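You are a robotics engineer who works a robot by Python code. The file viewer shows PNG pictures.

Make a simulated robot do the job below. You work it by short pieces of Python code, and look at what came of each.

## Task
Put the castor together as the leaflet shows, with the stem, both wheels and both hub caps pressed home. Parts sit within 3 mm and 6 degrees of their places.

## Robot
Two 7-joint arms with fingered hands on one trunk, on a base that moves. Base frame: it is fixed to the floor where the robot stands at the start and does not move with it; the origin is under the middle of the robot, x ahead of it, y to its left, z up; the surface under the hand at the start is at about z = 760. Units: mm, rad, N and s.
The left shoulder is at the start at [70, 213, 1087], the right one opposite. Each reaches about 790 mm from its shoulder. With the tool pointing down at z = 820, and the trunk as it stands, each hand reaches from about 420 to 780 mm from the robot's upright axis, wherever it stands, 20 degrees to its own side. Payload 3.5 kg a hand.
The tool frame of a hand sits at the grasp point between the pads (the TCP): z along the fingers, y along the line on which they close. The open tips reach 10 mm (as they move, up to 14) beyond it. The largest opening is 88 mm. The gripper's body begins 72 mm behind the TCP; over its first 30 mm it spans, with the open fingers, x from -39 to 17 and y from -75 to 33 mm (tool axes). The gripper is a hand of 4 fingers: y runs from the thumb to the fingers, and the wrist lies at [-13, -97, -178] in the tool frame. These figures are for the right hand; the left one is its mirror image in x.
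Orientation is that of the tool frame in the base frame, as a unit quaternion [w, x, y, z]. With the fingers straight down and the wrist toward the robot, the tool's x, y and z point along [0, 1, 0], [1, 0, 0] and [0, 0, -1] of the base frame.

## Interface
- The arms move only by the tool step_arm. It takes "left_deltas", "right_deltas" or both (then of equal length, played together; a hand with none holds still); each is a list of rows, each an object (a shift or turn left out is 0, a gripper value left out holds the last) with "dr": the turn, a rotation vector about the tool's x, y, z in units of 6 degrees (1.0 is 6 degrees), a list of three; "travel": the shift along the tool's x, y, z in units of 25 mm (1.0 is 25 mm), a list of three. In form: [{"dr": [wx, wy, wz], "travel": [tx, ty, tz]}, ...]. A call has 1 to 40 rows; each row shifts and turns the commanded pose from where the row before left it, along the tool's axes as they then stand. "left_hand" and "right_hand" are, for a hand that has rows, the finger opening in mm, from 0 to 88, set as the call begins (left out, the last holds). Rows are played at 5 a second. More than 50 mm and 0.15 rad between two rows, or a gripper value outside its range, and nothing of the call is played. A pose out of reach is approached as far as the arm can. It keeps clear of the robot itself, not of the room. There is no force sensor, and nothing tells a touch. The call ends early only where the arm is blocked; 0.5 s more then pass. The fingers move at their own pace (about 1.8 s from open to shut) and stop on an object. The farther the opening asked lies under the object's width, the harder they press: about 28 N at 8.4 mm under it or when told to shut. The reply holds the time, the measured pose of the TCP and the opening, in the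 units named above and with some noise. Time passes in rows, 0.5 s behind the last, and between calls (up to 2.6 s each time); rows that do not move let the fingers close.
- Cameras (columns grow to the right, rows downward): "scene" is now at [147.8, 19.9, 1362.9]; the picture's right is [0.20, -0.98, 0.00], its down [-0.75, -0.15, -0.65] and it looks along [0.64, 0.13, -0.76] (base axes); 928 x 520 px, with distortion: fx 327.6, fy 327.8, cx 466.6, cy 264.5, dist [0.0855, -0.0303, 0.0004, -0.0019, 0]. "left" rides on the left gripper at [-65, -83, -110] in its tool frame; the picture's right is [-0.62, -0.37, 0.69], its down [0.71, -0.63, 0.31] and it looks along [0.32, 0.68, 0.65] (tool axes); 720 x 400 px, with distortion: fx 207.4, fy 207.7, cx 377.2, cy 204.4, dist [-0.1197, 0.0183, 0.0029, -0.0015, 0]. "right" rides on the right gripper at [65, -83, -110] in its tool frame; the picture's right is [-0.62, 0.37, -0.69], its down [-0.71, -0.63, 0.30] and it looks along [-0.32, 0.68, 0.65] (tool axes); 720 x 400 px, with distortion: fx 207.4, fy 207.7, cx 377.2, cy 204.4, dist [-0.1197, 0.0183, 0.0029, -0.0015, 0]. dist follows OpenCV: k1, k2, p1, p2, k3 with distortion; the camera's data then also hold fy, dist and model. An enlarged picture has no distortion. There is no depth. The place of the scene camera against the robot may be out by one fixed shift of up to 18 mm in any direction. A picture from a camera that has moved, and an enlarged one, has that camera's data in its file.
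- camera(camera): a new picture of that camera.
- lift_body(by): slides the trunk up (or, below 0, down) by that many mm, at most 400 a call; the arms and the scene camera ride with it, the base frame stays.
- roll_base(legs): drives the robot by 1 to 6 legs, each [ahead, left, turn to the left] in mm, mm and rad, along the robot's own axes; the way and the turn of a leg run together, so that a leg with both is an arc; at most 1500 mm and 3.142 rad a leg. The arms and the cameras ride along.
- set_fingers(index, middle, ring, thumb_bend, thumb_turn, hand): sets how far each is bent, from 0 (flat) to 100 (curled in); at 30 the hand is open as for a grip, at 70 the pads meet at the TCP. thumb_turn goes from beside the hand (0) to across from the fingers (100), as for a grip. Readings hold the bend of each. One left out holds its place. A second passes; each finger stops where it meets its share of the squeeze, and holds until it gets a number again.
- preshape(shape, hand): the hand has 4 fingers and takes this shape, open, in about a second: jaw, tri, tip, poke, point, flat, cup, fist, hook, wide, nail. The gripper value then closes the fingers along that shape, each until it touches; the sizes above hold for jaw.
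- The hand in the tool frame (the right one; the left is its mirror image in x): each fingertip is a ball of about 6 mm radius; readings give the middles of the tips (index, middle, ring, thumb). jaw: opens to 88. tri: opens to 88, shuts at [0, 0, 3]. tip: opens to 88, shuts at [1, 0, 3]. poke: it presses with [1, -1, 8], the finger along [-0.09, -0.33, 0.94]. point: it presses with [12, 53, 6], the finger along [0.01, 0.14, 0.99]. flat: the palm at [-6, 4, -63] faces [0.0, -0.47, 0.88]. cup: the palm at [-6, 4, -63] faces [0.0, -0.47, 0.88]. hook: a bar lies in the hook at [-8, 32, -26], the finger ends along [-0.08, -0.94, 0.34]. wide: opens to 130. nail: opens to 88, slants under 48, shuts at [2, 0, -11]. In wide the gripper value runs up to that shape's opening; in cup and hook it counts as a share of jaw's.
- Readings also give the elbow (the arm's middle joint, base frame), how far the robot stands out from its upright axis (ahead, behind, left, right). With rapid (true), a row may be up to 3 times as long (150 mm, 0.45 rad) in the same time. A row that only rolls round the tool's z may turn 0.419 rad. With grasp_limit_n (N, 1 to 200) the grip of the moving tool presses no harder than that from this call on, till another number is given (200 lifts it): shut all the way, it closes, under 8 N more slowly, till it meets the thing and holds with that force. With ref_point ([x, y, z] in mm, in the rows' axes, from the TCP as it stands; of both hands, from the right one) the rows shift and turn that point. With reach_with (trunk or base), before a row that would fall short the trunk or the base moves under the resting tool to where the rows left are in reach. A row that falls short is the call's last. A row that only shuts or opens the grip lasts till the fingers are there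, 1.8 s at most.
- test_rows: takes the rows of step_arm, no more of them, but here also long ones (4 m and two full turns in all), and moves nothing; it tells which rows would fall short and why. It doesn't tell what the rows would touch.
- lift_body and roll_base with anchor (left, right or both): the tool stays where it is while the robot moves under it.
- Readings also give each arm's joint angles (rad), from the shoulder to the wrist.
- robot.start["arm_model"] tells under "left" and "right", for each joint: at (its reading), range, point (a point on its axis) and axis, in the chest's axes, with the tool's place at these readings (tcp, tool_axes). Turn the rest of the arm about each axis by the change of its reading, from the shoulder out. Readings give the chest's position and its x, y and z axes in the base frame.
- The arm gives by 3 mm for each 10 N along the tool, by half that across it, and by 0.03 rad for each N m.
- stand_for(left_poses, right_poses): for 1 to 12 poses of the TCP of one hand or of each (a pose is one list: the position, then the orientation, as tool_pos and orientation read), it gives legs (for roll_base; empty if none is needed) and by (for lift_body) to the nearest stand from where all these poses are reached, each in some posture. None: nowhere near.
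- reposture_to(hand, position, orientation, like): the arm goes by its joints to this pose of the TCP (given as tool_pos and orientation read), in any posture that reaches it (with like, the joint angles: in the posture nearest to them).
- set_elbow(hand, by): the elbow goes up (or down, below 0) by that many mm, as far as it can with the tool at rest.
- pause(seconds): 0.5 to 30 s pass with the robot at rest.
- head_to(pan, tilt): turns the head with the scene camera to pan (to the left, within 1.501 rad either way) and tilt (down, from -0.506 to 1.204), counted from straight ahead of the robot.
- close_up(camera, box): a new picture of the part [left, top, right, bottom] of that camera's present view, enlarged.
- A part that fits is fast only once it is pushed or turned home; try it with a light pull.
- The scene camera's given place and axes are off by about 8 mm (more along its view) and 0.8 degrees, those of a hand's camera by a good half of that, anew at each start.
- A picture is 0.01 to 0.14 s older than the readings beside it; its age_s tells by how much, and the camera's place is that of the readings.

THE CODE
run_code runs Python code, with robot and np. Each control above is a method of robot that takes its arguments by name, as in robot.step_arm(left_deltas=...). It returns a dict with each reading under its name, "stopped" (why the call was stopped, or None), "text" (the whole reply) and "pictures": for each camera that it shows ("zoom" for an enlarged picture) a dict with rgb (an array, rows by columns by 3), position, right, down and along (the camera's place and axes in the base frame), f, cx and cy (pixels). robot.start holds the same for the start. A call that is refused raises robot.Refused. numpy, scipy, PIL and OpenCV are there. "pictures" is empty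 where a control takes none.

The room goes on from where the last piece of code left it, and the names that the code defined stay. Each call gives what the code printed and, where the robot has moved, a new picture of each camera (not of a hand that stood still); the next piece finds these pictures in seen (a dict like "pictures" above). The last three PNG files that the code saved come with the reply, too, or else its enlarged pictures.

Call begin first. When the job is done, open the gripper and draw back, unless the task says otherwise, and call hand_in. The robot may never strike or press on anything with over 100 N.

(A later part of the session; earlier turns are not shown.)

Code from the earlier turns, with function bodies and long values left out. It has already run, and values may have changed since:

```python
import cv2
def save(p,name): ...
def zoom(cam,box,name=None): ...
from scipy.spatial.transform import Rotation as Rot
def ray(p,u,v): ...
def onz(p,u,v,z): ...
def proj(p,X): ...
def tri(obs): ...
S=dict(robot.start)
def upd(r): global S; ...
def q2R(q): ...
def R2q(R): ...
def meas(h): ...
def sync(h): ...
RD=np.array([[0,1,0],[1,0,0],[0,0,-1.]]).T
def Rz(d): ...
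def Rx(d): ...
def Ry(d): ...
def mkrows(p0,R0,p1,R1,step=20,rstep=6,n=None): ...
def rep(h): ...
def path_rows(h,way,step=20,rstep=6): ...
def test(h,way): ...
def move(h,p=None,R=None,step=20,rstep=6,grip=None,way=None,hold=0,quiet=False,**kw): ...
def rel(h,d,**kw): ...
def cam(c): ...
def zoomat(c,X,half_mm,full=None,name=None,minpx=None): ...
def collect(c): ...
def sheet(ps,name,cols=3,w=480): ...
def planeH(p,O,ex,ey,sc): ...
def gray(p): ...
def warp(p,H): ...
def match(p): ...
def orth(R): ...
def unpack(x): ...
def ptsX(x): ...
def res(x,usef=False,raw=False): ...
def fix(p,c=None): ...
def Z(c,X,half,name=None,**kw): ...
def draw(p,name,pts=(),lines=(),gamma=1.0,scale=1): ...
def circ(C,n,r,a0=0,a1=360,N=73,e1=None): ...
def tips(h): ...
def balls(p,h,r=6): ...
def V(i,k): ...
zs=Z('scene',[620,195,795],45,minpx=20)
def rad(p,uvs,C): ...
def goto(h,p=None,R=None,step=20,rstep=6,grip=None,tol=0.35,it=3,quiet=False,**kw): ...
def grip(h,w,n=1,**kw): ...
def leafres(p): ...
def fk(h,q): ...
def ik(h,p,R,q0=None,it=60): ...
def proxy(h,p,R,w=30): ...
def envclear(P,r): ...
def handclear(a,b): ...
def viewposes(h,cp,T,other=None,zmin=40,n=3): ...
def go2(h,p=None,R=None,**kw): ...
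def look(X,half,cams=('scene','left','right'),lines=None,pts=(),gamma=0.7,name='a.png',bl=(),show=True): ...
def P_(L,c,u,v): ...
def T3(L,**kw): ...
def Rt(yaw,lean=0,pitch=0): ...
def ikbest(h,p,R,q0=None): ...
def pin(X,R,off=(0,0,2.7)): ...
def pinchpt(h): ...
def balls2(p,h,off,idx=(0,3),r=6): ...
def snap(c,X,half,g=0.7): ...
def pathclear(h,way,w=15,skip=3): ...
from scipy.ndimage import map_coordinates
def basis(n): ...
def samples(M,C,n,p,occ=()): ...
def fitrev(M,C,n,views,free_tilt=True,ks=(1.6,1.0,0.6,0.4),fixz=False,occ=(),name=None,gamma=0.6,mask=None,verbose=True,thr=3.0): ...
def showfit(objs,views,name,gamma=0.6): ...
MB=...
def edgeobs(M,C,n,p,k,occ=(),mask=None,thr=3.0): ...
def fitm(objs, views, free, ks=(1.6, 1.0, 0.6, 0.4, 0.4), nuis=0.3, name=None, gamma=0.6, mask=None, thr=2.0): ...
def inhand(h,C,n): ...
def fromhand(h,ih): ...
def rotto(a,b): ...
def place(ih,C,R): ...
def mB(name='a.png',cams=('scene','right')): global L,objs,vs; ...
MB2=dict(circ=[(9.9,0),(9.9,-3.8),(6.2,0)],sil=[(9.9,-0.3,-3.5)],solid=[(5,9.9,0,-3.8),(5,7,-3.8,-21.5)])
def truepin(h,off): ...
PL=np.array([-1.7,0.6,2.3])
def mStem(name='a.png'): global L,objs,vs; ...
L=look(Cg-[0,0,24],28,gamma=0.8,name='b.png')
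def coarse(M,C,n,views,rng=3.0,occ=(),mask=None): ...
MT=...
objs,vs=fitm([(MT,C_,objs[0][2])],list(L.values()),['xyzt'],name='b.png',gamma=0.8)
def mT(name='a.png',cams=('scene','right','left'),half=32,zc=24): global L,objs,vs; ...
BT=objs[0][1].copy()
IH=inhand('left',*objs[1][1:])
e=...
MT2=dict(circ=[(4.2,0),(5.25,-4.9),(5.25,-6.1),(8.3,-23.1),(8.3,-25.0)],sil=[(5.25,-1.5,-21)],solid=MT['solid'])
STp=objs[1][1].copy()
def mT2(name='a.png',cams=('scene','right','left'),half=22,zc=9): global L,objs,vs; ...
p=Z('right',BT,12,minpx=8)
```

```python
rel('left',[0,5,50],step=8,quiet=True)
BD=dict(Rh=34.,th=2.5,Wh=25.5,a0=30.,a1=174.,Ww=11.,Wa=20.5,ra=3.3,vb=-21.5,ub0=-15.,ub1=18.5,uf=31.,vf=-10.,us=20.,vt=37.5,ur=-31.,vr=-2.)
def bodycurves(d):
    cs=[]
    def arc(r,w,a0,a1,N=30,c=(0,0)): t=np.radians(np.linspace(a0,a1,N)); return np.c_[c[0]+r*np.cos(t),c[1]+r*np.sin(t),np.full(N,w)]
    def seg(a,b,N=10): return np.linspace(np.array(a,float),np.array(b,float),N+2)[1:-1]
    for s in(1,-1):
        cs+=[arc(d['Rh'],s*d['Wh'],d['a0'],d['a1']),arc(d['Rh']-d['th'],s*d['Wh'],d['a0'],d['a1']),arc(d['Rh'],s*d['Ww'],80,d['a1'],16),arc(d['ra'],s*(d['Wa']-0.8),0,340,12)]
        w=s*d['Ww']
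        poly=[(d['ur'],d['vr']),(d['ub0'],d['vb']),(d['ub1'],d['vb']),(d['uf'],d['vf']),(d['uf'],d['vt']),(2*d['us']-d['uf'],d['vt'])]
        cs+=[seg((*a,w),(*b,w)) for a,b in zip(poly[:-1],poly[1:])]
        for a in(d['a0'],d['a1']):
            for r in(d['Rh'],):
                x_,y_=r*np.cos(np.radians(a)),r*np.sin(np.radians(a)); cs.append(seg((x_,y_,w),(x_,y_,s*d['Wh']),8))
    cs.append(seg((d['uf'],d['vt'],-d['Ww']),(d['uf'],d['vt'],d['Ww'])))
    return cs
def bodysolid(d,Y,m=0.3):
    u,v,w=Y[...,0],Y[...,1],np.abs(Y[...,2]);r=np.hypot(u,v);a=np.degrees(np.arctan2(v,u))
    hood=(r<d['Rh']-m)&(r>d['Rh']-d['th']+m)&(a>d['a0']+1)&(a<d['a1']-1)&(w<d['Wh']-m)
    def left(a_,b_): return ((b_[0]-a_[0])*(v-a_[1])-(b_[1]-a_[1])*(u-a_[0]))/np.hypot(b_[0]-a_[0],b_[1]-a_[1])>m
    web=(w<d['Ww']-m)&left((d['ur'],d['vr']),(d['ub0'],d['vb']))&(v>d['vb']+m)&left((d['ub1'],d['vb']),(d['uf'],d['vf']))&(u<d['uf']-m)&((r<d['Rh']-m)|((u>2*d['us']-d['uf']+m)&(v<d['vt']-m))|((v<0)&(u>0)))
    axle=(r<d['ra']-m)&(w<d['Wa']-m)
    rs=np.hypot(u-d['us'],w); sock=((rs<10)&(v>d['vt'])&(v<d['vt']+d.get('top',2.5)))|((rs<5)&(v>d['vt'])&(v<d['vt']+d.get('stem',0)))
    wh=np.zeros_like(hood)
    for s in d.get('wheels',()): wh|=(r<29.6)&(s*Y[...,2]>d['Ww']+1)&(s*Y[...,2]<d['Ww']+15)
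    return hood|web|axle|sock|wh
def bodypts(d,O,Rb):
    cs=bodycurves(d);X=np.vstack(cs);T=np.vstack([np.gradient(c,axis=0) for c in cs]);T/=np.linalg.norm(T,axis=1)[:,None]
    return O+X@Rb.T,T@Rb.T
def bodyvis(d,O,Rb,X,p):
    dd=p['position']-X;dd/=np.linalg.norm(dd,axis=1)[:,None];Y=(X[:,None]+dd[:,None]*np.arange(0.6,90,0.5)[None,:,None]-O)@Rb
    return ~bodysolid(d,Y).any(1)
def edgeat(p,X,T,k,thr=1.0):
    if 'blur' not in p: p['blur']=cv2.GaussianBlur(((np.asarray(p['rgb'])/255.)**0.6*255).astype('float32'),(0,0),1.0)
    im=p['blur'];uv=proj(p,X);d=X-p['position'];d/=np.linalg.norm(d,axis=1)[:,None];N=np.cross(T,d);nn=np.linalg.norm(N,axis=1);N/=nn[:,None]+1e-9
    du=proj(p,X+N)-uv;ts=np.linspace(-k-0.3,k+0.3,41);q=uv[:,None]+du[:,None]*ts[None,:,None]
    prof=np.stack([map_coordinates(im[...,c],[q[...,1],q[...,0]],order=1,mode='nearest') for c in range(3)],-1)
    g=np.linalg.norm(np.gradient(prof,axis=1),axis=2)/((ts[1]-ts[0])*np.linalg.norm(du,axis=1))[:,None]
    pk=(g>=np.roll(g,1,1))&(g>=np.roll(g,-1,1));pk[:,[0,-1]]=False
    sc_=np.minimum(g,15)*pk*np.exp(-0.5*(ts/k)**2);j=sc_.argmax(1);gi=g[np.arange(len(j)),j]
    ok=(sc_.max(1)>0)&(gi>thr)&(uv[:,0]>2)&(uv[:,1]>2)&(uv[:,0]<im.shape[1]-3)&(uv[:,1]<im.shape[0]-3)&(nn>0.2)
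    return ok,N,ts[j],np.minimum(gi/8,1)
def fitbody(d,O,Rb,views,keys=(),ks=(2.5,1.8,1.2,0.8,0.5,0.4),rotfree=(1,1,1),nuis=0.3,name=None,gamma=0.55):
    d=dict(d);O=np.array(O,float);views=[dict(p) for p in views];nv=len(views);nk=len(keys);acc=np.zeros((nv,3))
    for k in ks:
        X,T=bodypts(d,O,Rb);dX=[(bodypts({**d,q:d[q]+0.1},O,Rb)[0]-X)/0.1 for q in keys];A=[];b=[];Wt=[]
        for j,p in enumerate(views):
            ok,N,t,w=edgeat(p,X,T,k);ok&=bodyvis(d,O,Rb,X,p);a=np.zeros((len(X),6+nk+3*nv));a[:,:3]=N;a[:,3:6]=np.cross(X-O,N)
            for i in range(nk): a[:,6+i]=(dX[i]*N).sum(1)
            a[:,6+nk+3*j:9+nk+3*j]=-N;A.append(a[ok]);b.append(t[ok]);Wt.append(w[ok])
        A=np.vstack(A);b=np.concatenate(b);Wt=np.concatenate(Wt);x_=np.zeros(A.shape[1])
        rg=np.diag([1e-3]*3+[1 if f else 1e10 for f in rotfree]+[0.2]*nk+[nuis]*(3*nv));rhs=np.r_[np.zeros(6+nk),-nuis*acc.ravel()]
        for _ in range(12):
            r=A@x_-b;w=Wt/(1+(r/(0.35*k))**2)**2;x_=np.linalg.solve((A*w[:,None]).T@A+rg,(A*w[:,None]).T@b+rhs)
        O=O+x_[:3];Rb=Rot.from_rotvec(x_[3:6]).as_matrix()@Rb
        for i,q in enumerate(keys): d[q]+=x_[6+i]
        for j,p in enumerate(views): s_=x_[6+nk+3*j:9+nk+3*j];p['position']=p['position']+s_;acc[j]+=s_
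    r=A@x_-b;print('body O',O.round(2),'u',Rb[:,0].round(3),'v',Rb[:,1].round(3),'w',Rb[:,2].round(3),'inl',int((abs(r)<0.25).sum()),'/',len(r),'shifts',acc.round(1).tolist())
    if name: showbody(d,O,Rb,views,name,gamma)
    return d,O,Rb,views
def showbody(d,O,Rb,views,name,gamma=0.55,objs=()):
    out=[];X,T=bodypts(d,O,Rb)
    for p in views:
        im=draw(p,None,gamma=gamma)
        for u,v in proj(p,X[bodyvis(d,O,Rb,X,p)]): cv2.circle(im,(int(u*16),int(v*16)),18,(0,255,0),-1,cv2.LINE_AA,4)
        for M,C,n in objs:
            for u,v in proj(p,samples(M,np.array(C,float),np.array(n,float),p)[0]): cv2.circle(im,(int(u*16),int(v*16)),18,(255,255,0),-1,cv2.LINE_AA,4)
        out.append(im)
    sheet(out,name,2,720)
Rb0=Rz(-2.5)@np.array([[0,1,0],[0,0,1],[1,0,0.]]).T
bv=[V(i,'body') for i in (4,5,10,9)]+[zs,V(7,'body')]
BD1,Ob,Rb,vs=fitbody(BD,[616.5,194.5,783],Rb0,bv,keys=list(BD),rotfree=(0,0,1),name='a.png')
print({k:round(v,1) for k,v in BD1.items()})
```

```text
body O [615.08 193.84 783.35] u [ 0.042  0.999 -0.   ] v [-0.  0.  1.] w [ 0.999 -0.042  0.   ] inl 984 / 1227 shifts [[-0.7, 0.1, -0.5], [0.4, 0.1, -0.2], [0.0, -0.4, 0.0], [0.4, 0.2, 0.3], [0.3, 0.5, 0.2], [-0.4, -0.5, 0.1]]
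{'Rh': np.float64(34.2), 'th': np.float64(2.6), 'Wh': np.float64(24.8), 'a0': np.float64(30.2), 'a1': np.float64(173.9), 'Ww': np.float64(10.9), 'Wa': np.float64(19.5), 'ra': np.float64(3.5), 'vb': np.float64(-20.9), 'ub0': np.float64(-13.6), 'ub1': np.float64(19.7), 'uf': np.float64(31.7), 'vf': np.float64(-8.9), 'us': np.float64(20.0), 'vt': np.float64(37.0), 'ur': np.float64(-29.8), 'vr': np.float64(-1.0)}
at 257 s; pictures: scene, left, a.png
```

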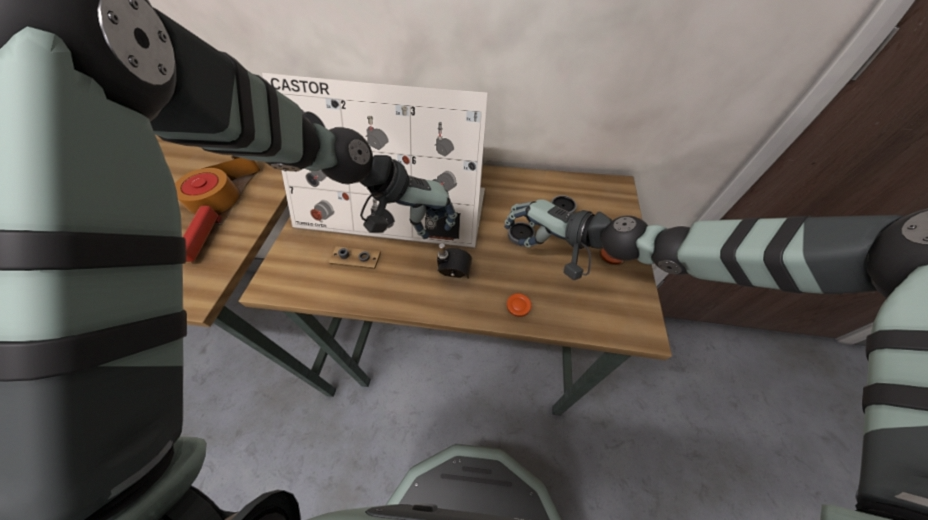

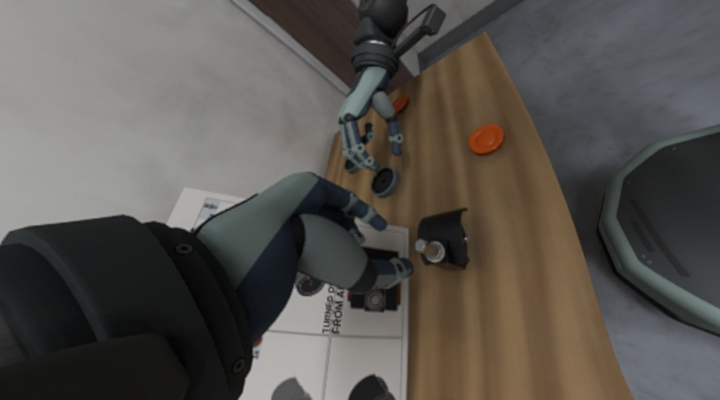

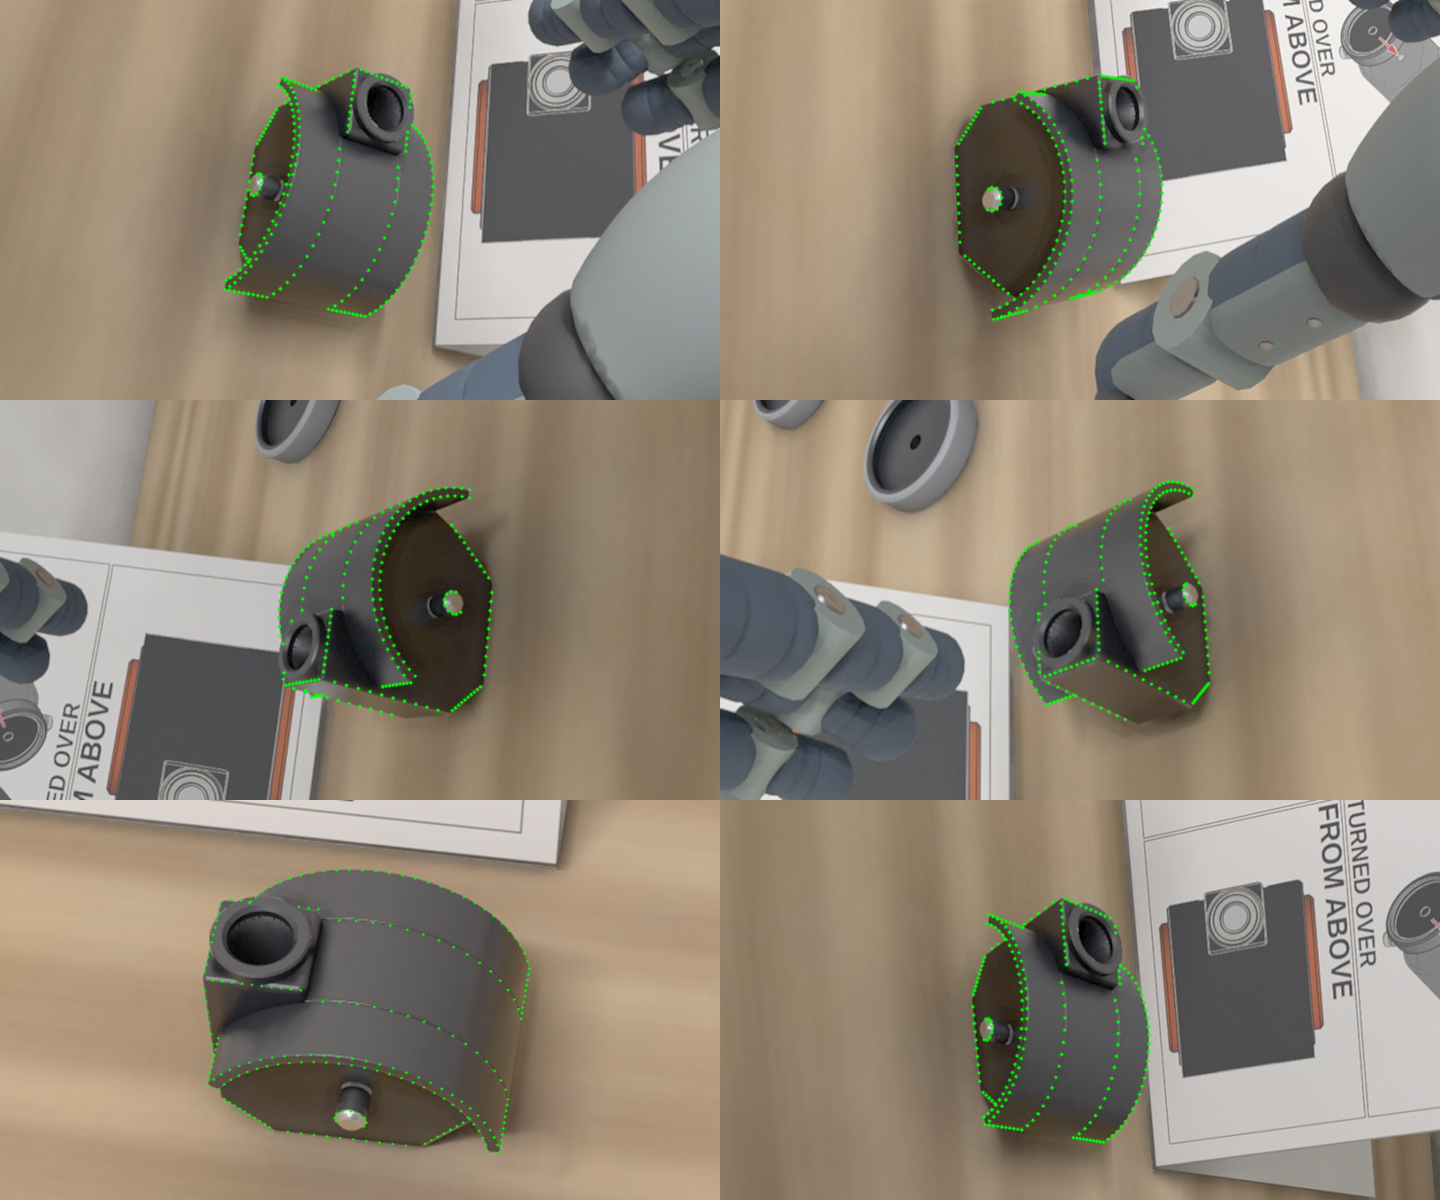

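```python
BD=dict(BD1);BD.update(us=20.7,Wa=19.8,top=9,stem=31)
STp=objs[1][1].copy(); print(STp)
RP_=Rz(-92.4)@RD
G=STp-[0,0,15.5]
way=[(G+[0,0,50]-RP_@PL,RP_),(G-RP_@PL,RP_)]
print(test('left',way)[:80])
sync('left'); move('left',*way[0],grip=26); go2('left',G+[0,0,20]-RP_@PL,RP_,step=8,hold=1); go2('left',*way[1],step=5,hold=2)
def mPinch(name='a.png',h=15.5):
    mT2(name,cams=('scene','right','left'))
    shl=vs[2]['position']-L['left']['position']
    e=meas('left')[1].T@(objs[1][1]-h*objs[1][2]-shl-truepin('left',PL));print('stem - pinch (tool)',e);return e
e=mPinch()
```

```text
[617.038 215.907 854.227]
every row is in reach
left fingertips at the last pose, as now bent (base frame)
left pos [618.1 216.5 890.6] err [-0.662  0.065 -0.427] roterr(base,deg) [ 0.    0.11 -0.12] w 26.5
left pos [620.8 215.9 859.8] err [ 2.038 -0.535 -1.227] roterr(base,deg) [ 0.12  0.11 -0.01] w 26.5
left pos [618.5 216.9 840.8] err [-0.262  0.465 -0.227] roterr(base,deg) [ 0.12  0.23 -0.01] w 26.5
 obj 0 C [616.04 215.32 827.14] n [ 0. -0.  1.] inl ['68/72', '43/70', '45/55']
 obj 1 C [616.39 215.95 853.47] n [-0.003  0.021  1.   ] inl ['99/158', '67/111', '100/153']
 view shifts [[-0.4, 0.6, -0.2], [-0.1, -0.1, -0.4], [0.5, -0.5, 0.6]]
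collar gap [0.41 0.1  1.34]
stem - pinch (tool) [-0.83   0.242  1.122]
at 262 s; pictures: scene, left, a.png
```

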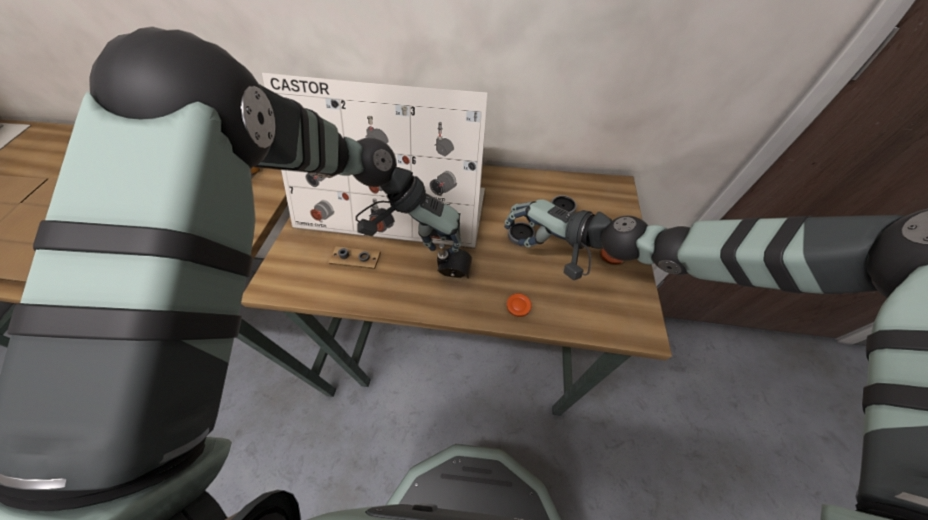

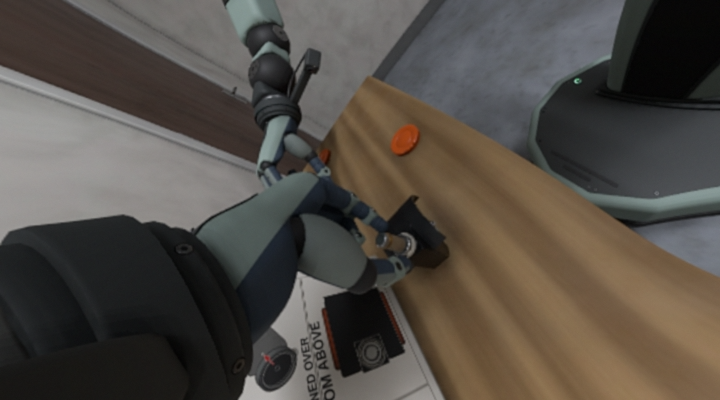

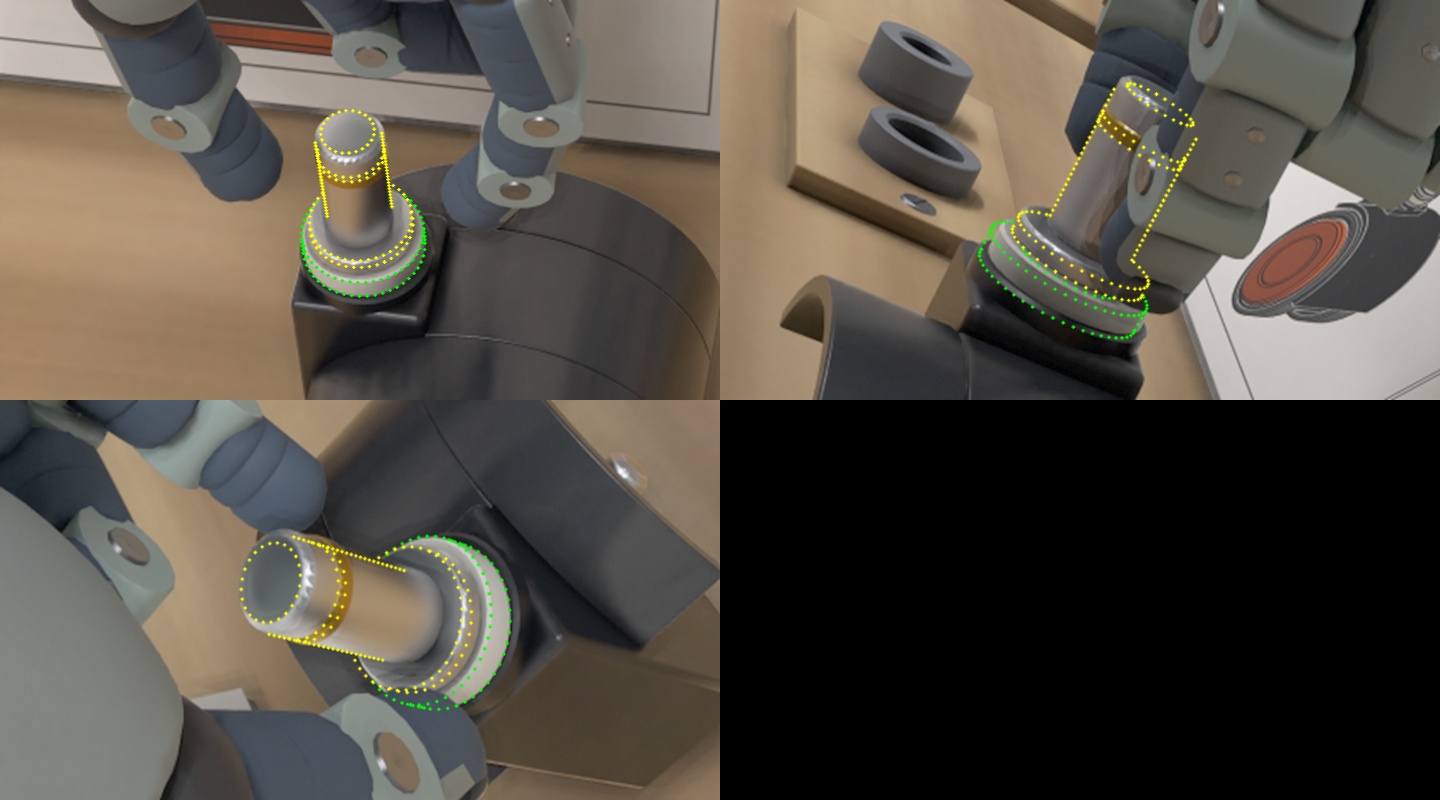

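```python
rel('left',[-1.0,0,-1.0],hold=2); e=mPinch()
if abs(e[0])<1.2 and abs(e[1])<1.6:
    grip('left',0,6,grasp_limit_n=14); rep('left')
    ims=[snap('scene',BT+[0,0,0],30),snap('right',BT+[0,0,0],30)]
    for i in range(2):
        rel('left',[0,0,-3],step=1,hold=2); print(S['left_fingertips'][0],S['left_fingertips'][3]); ims+=[snap('scene',BT,30),snap('right',BT,30)]
    sheet(ims,'b.png',2,720)
```

```text
left pos [616.7 216.1 841.8] err [-1.062 -0.335  1.773] roterr(base,deg) [ 0.12  0.23 -0.01] w 26.5
 obj 0 C [616.79 215.49 827.64] n [-0. -0.  1.] inl ['65/71', '58/78', '43/56']
 obj 1 C [616.19 215.97 854.32] n [-0.037  0.013  0.999] inl ['97/158', '66/98', '76/156']
 view shifts [[0.3, 0.8, 0.4], [-0.1, -0.3, -0.7], [-0.2, -0.5, 0.3]]
collar gap [0.34 0.16 1.7 ]
stem - pinch (tool) [ 2.002 -0.743  0.933]
at 262 s; pictures: scene, a.png
```

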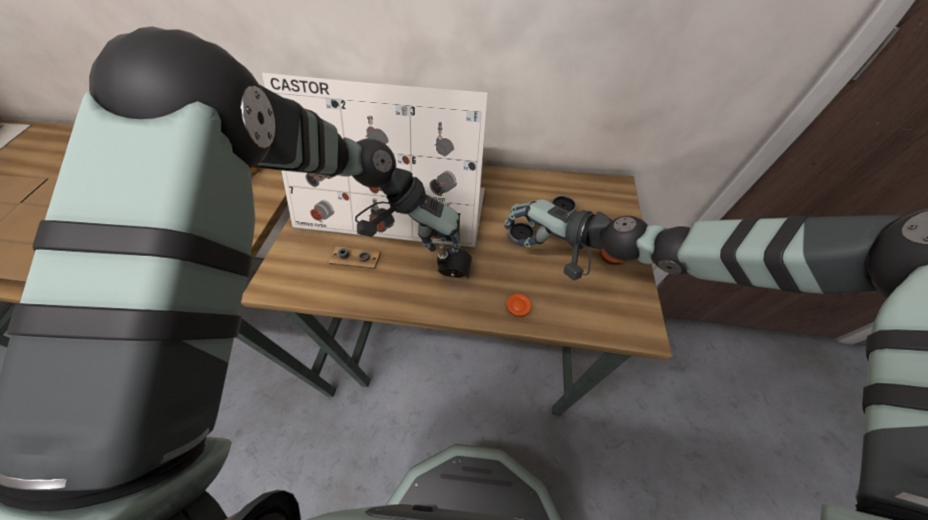

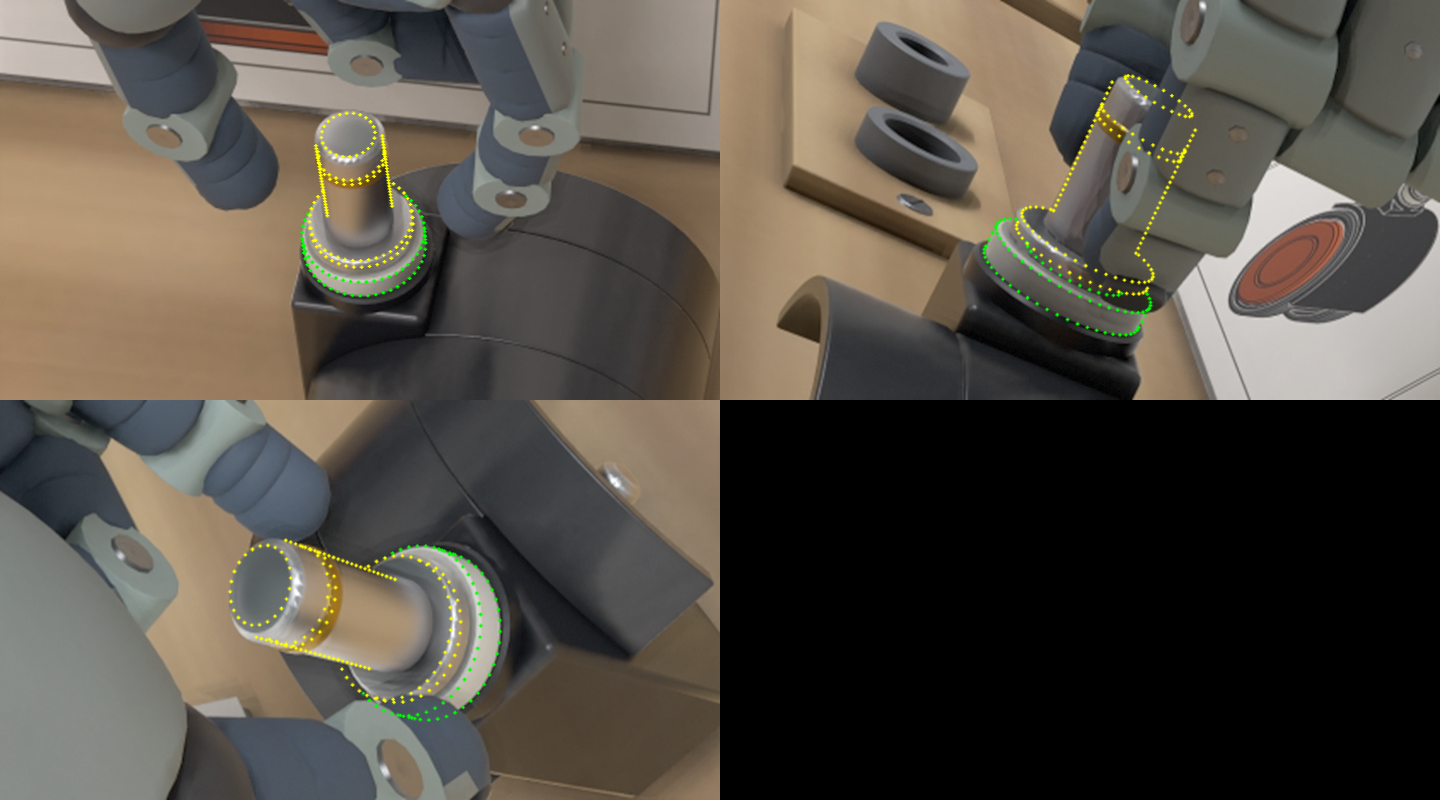

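```python
for i in range(3):
    rel('left',[0.5*e[0],-0.5*e[1],-0.5*e[2]],hold=2); e=mPinch()
    if abs(e[0])<1.2 and abs(e[1])<1.6: break
if abs(e[0])<1.2 and abs(e[1])<1.6:
    grip('left',0,6,grasp_limit_n=14); rep('left')
    ims=[snap('scene',BT+[0,0,0],30),snap('right',BT+[0,0,0],30)]
    for i in range(2):
        rel('left',[0,0,-3],step=1,hold=2); print(S['left_fingertips'][0],S['left_fingertips'][3]); ims+=[snap('scene',BT,30),snap('right',BT,30)]
    sheet(ims,'b.png',2,720)
```

```text
left pos [618.9 217.6 840.3] err [0.137 0.793 0.74 ] roterr(base,deg) [ 0.12  0.23 -0.01] w 26.5
 obj 0 C [616.01 214.67 828.29] n [ 0. -0.  1.] inl ['68/74', '36/74', '47/62']
 obj 1 C [616.19 215.28 854.3 ] n [-0.001  0.009  1.   ] inl ['79/158', '64/110', '106/153']
 view shifts [[0.1, 0.1, 0.1], [-0.1, -0.1, -0.4], [0.0, -0.1, 0.3]]
collar gap [0.21 0.38 1.01]
stem - pinch (tool) [-0.918  1.92  -0.52 ]
left pos [617.1 216.3 840.3] err [-1.204  0.453  0.48 ] roterr(base,deg) [ 0.12  0.23 -0.01] w 26.5
 obj 0 C [616.15 215.14 827.93] n [ 0. -0.  1.] inl ['64/71', '60/75', '44/55']
 obj 1 C [615.55 215.55 854.63] n [-0.038  0.009  0.999] inl ['102/157', '74/99', '77/157']
 view shifts [[0.1, 0.5, 0.2], [-0.6, -0.2, -0.6], [0.5, -0.3, 0.4]]
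collar gap [0.35 0.19 1.72]
stem - pinch (tool) [ 0.249  0.013 -0.717]
left w 0.1 [[-2.2, 1.2, 3.1], [7.1, -2.7, -42.0], [20.6, -5.4, -48.0], [1.2, -5.0, 2.1]] [71.0, 94.0, 96.0, 70.0, 100.0]
left pos [617.3 216.  840.4] err [-1.004  0.153  0.58 ] roterr(base,deg) [ 0.12  0.23 -0.01] w 0.1
left pos [616.4 215.1 837.1] err [-1.904 -0.747  0.28 ] roterr(base,deg) [ 0.12  0.23 -0.01] w 0.1
[-1.3, 0.8, 2.1] [5.4, -2.5, 0.8]
left pos [617.3 216.7 835.8] err [-1.004  0.853  1.98 ] roterr(base,deg) [ 0.12  0.23 -0.01] w 0.1
[-1.3, 0.8, 2.1] [5.4, -2.5, 0.8]
at 269 s; pictures: scene, left, a.png, b.png
```

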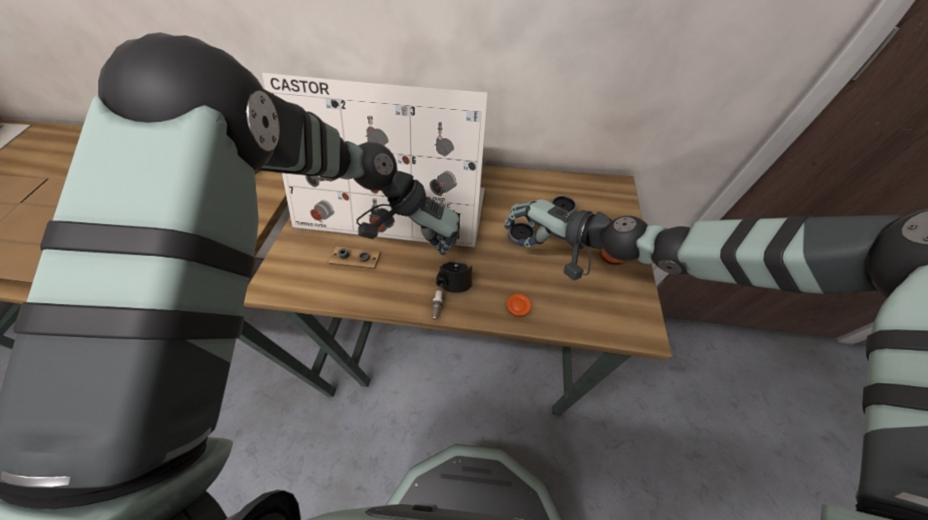

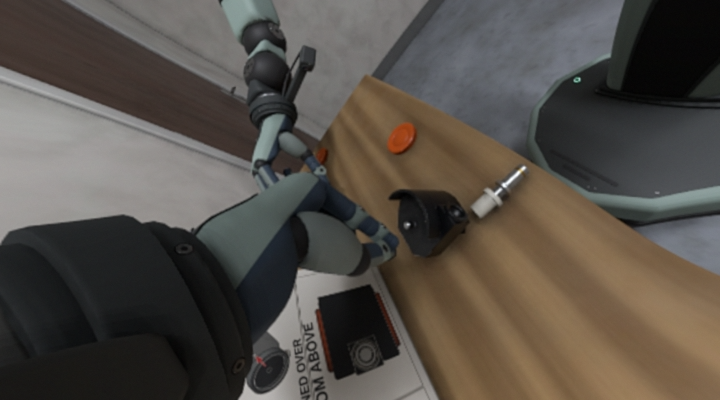

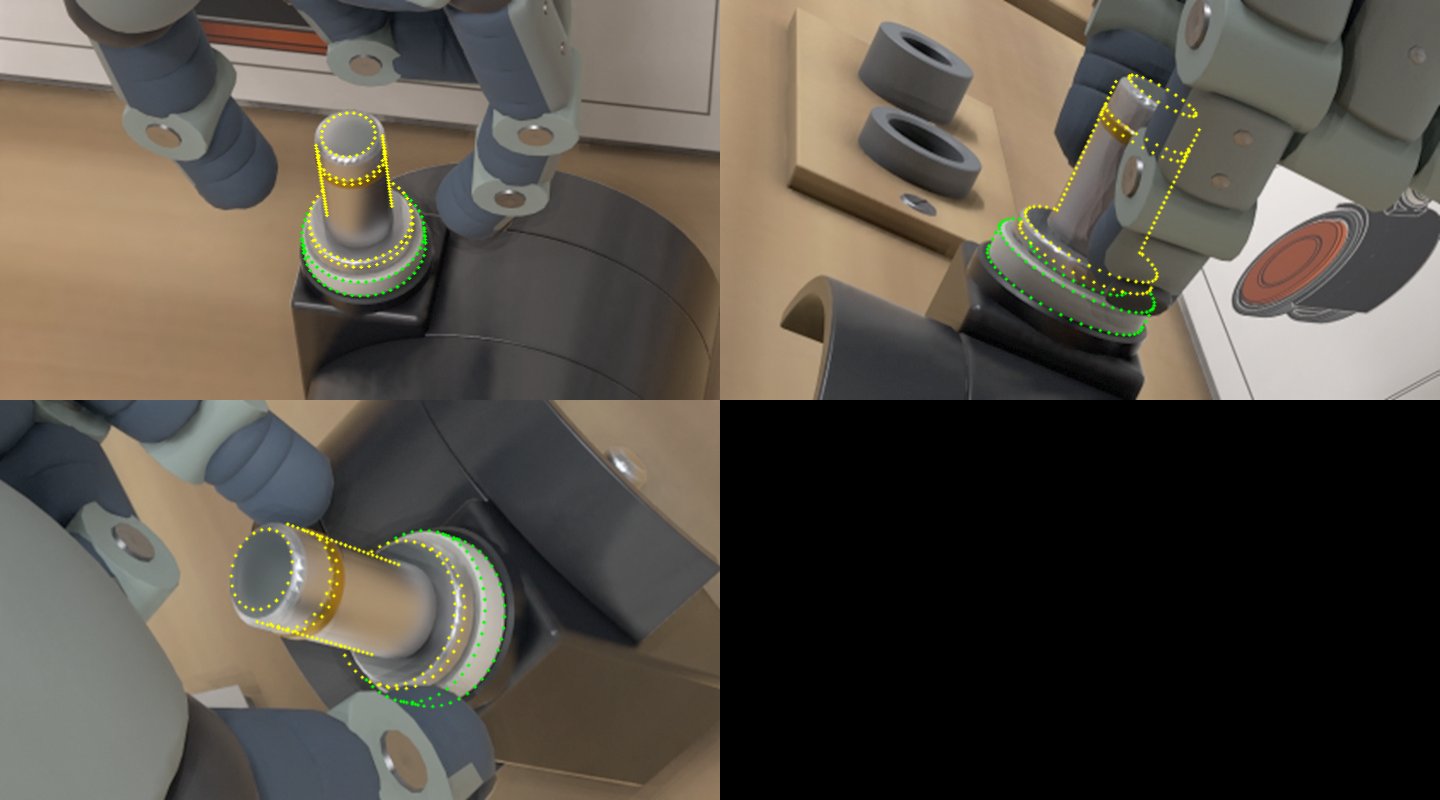

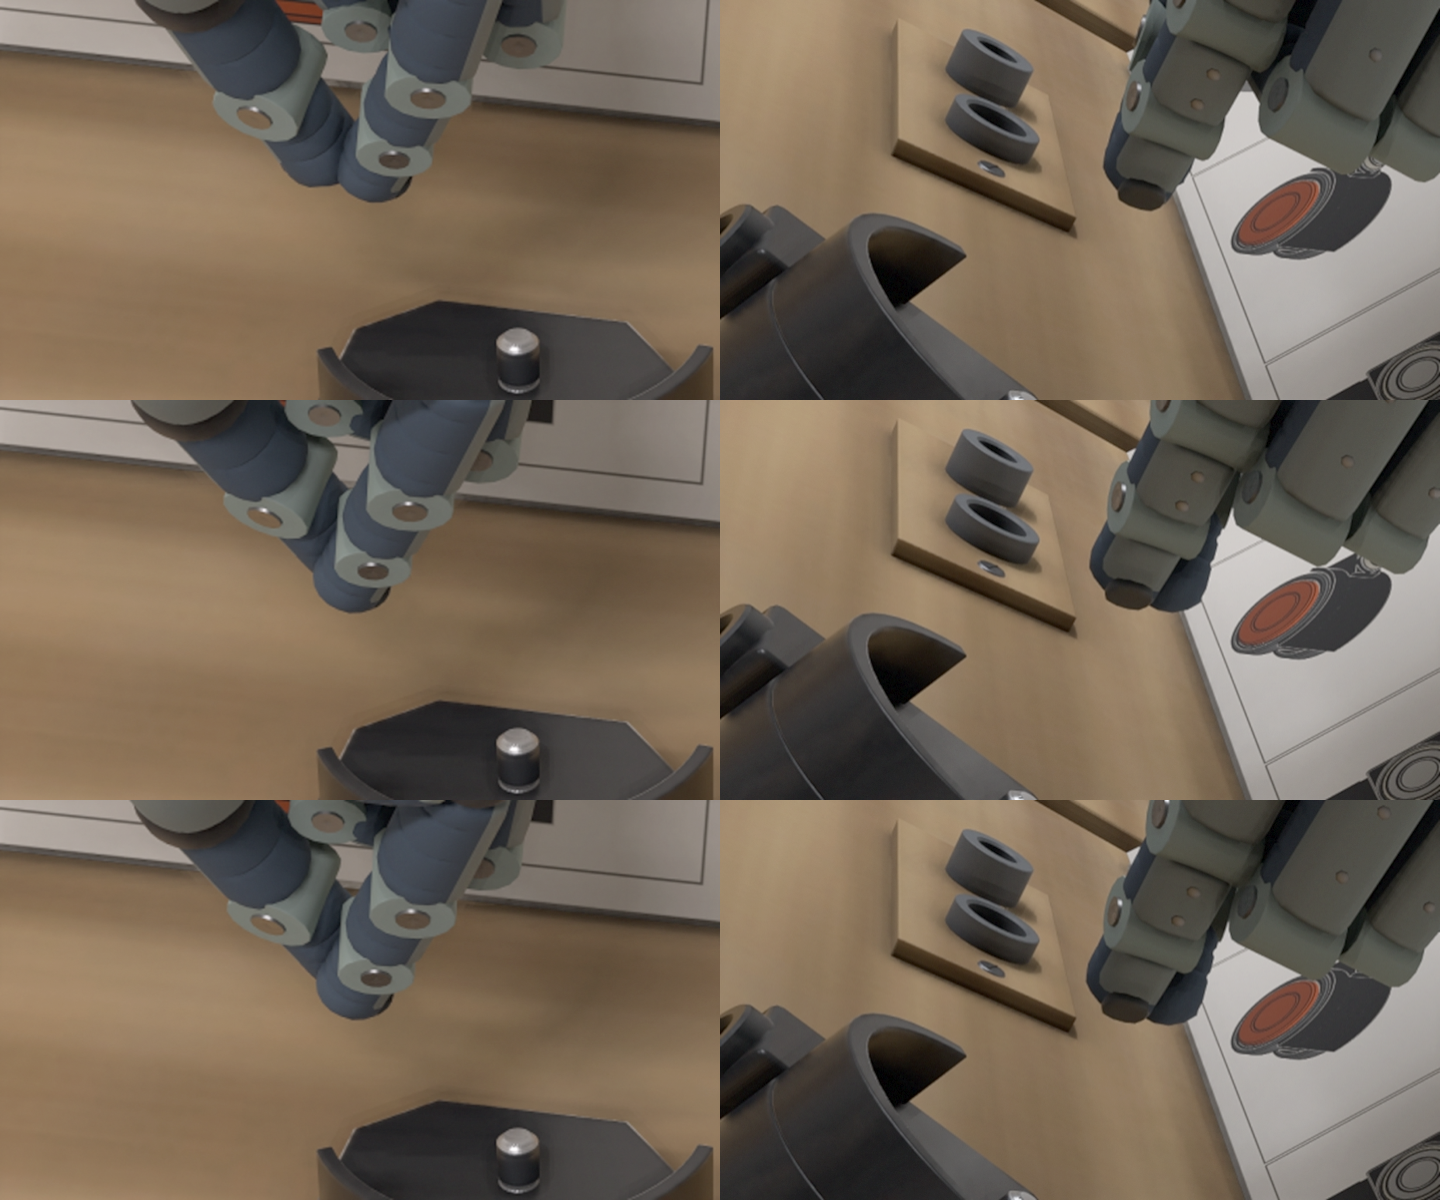

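```python
rel('left',[0,10,25],step=8,quiet=True,grip=20,grasp_limit_n=3)
sc=fix(cam('scene'),'scene'); X0=onz(sc,438,304,770); print(X0)
L=look(X0,34,gamma=0.8,name='a.png')
Lb=look(onz(sc,455,277,787),48,gamma=0.55,name='b.png')
```

```text
[534.754 216.466 770.   ]
at 270 s; pictures: scene, left, a.png, b.png
```

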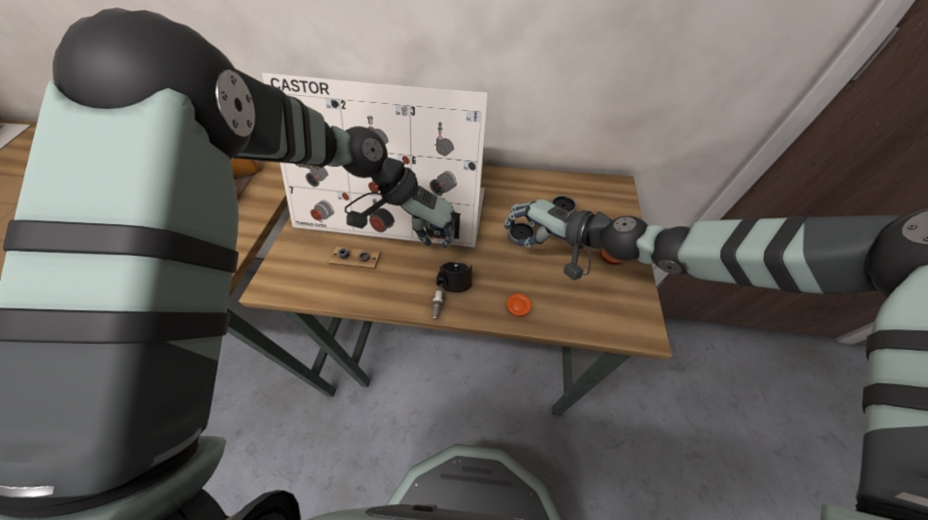

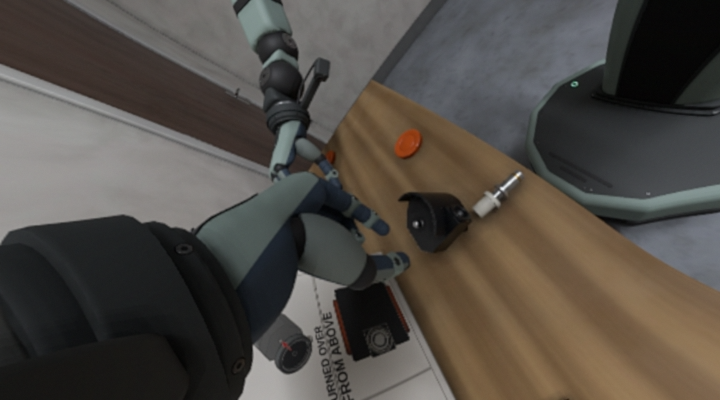

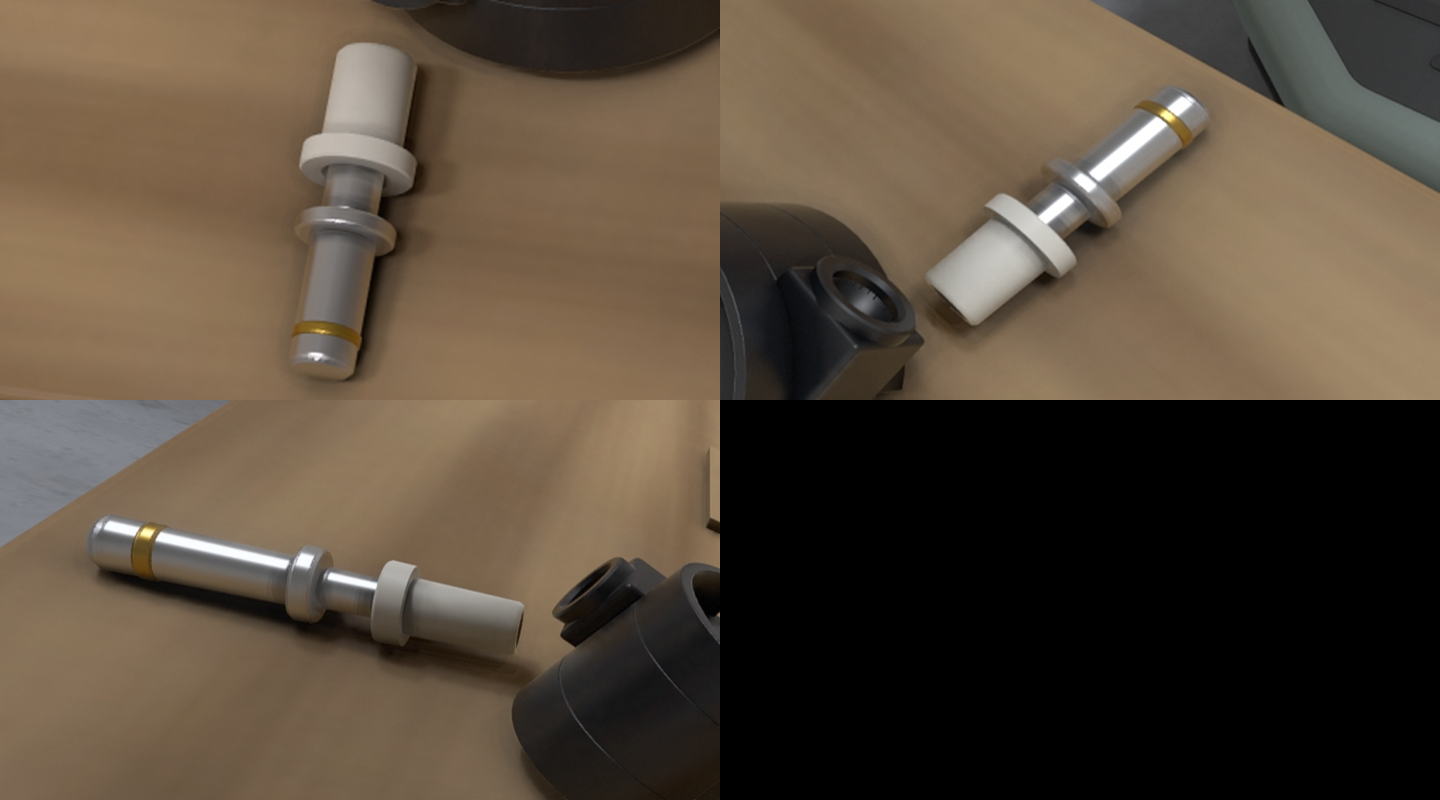

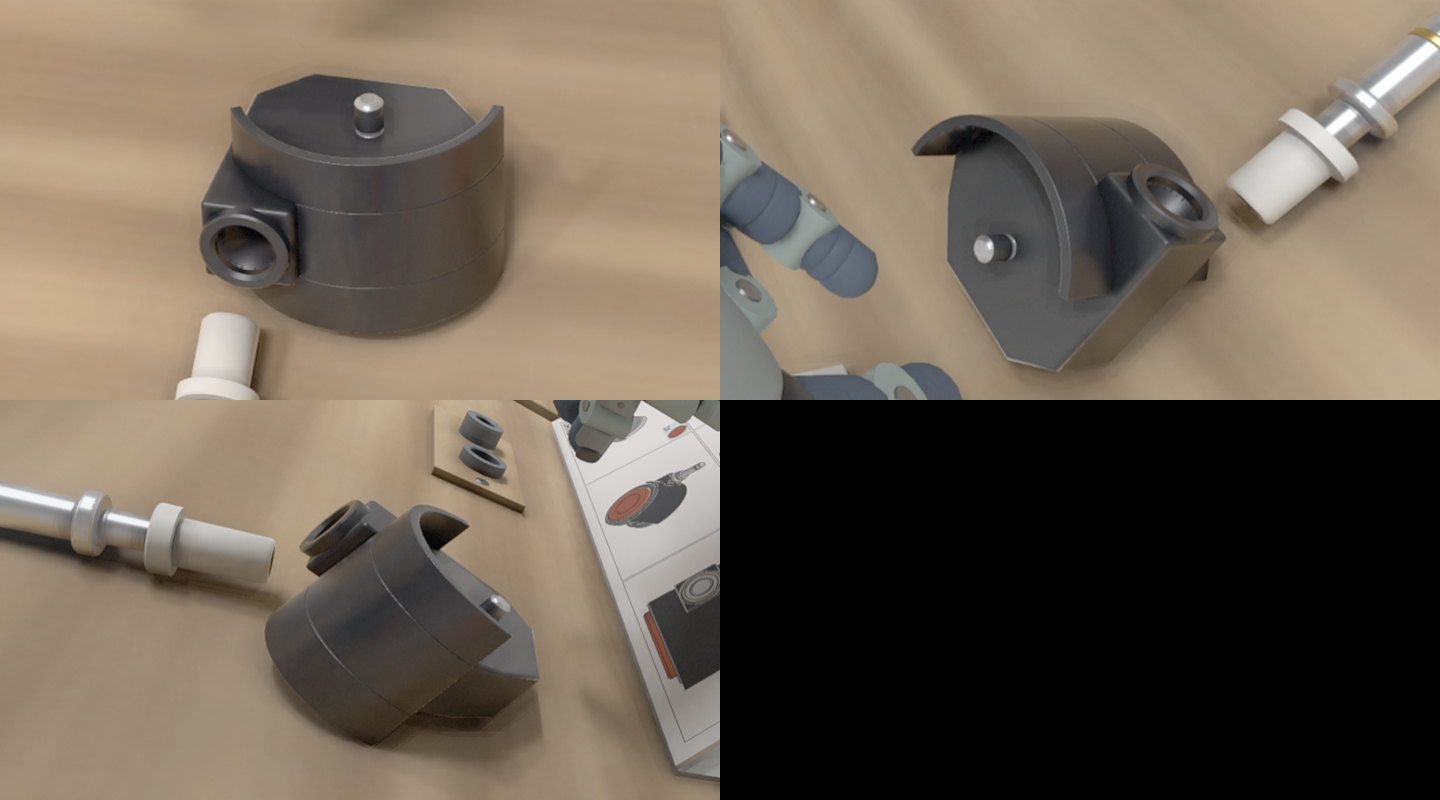

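```python
top=T3(L,scene=(321,372),left=(1192,102),right=(95,540)); fl=T3(L,scene=(357,168),left=(1034,232),right=(386,603))
n0=(top-fl)/np.linalg.norm(top-fl);print(n0)
MT=dict(circ=[(4.2,0),(5.25,-1.1),(5.25,-4.9),(5.25,-6.4),(8.3,-22.9),(8.3,-25.6)],sil=[(5.25,-1.5,-21),(4.5,-27,-43.5)],solid=[(0,5.25,-0.8,-22.7),(0,8.3,-22.7,-25.8),(0,4.5,-25.8,-44.6)])
objs,vs=fitm([(MT,top,n0),(MB,fl,n0)],list(L.values()),['xyzt','xyzt'],ks=(2,1.4,1,0.6,0.4,0.4),name='a.png',gamma=0.8)
Cs,ns=objs[0][1:];Cb,nb=objs[1][1:]
print('edge',onz(L['left'],1300-720,118,762.4),onz(L['left'],1100-720,8,762.4))
ax=T3(Lb,scene=(369,102),left=(985,248),right=(501,603)); sk=T3(Lb,scene=(243,250),left=(1172,196),right=(330,528))
def bodyinit(ax,sk,u,side=1):
    # ax: axle tip at w=side*19.8, sk: socket top (20.7,39.5,0)
    A=np.array([[20.7,39.5,-side*19.8],[30,0,0]]);B=np.array([sk-ax,30*np.array(u)])
    R=Rot.align_vectors(B,A,weights=[3,1])[0].as_matrix();return ax-R@np.array([0,0,side*19.8]),R
BD0=dict(BD);BD0.update(top=2.5,stem=0)
O_,R_=bodyinit(ax,sk,[0,1,0])
_,Ob,Rb,vs=fitbody(BD0,O_,R_,list(Lb.values()),name='b.png')
```

```text
[504.129 219.299 767.547] [0.84 0.69 0.52]
[539.959 218.073 771.583] [0.63 0.59 0.53]
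[-0.993  0.034 -0.112]
 obj 0 C [504.87 219.09 767.85] n [-0.993  0.026 -0.117] inl ['102/189', '118/174', '109/165']
 obj 1 C [539.03 218.04 772.  ] n [-0.991  0.034 -0.127] inl ['115/156', '108/122', '98/123']
 view shifts [[0.3, 0.6, 0.3], [-0.3, -0.4, 0.2], [0.0, -0.2, -0.4]]
edge [496.934 233.713 762.4  ] [495.265 189.322 762.4  ]
[610.52  189.181 799.445] [0.86 0.67 0.75]
[569.522 213.724 794.129] [0.33 0.33 0.2 ]
body O [603.65 188.29 781.84] u [ 0.097  0.992 -0.082] v [-0.924  0.12   0.364] w [0.371 0.04  0.928] inl 471 / 597 shifts [[0.2, 0.6, 0.2], [-0.1, -0.4, 0.4], [-0.1, -0.1, -0.6]]
at 270 s; pictures: a.png, b.png
```

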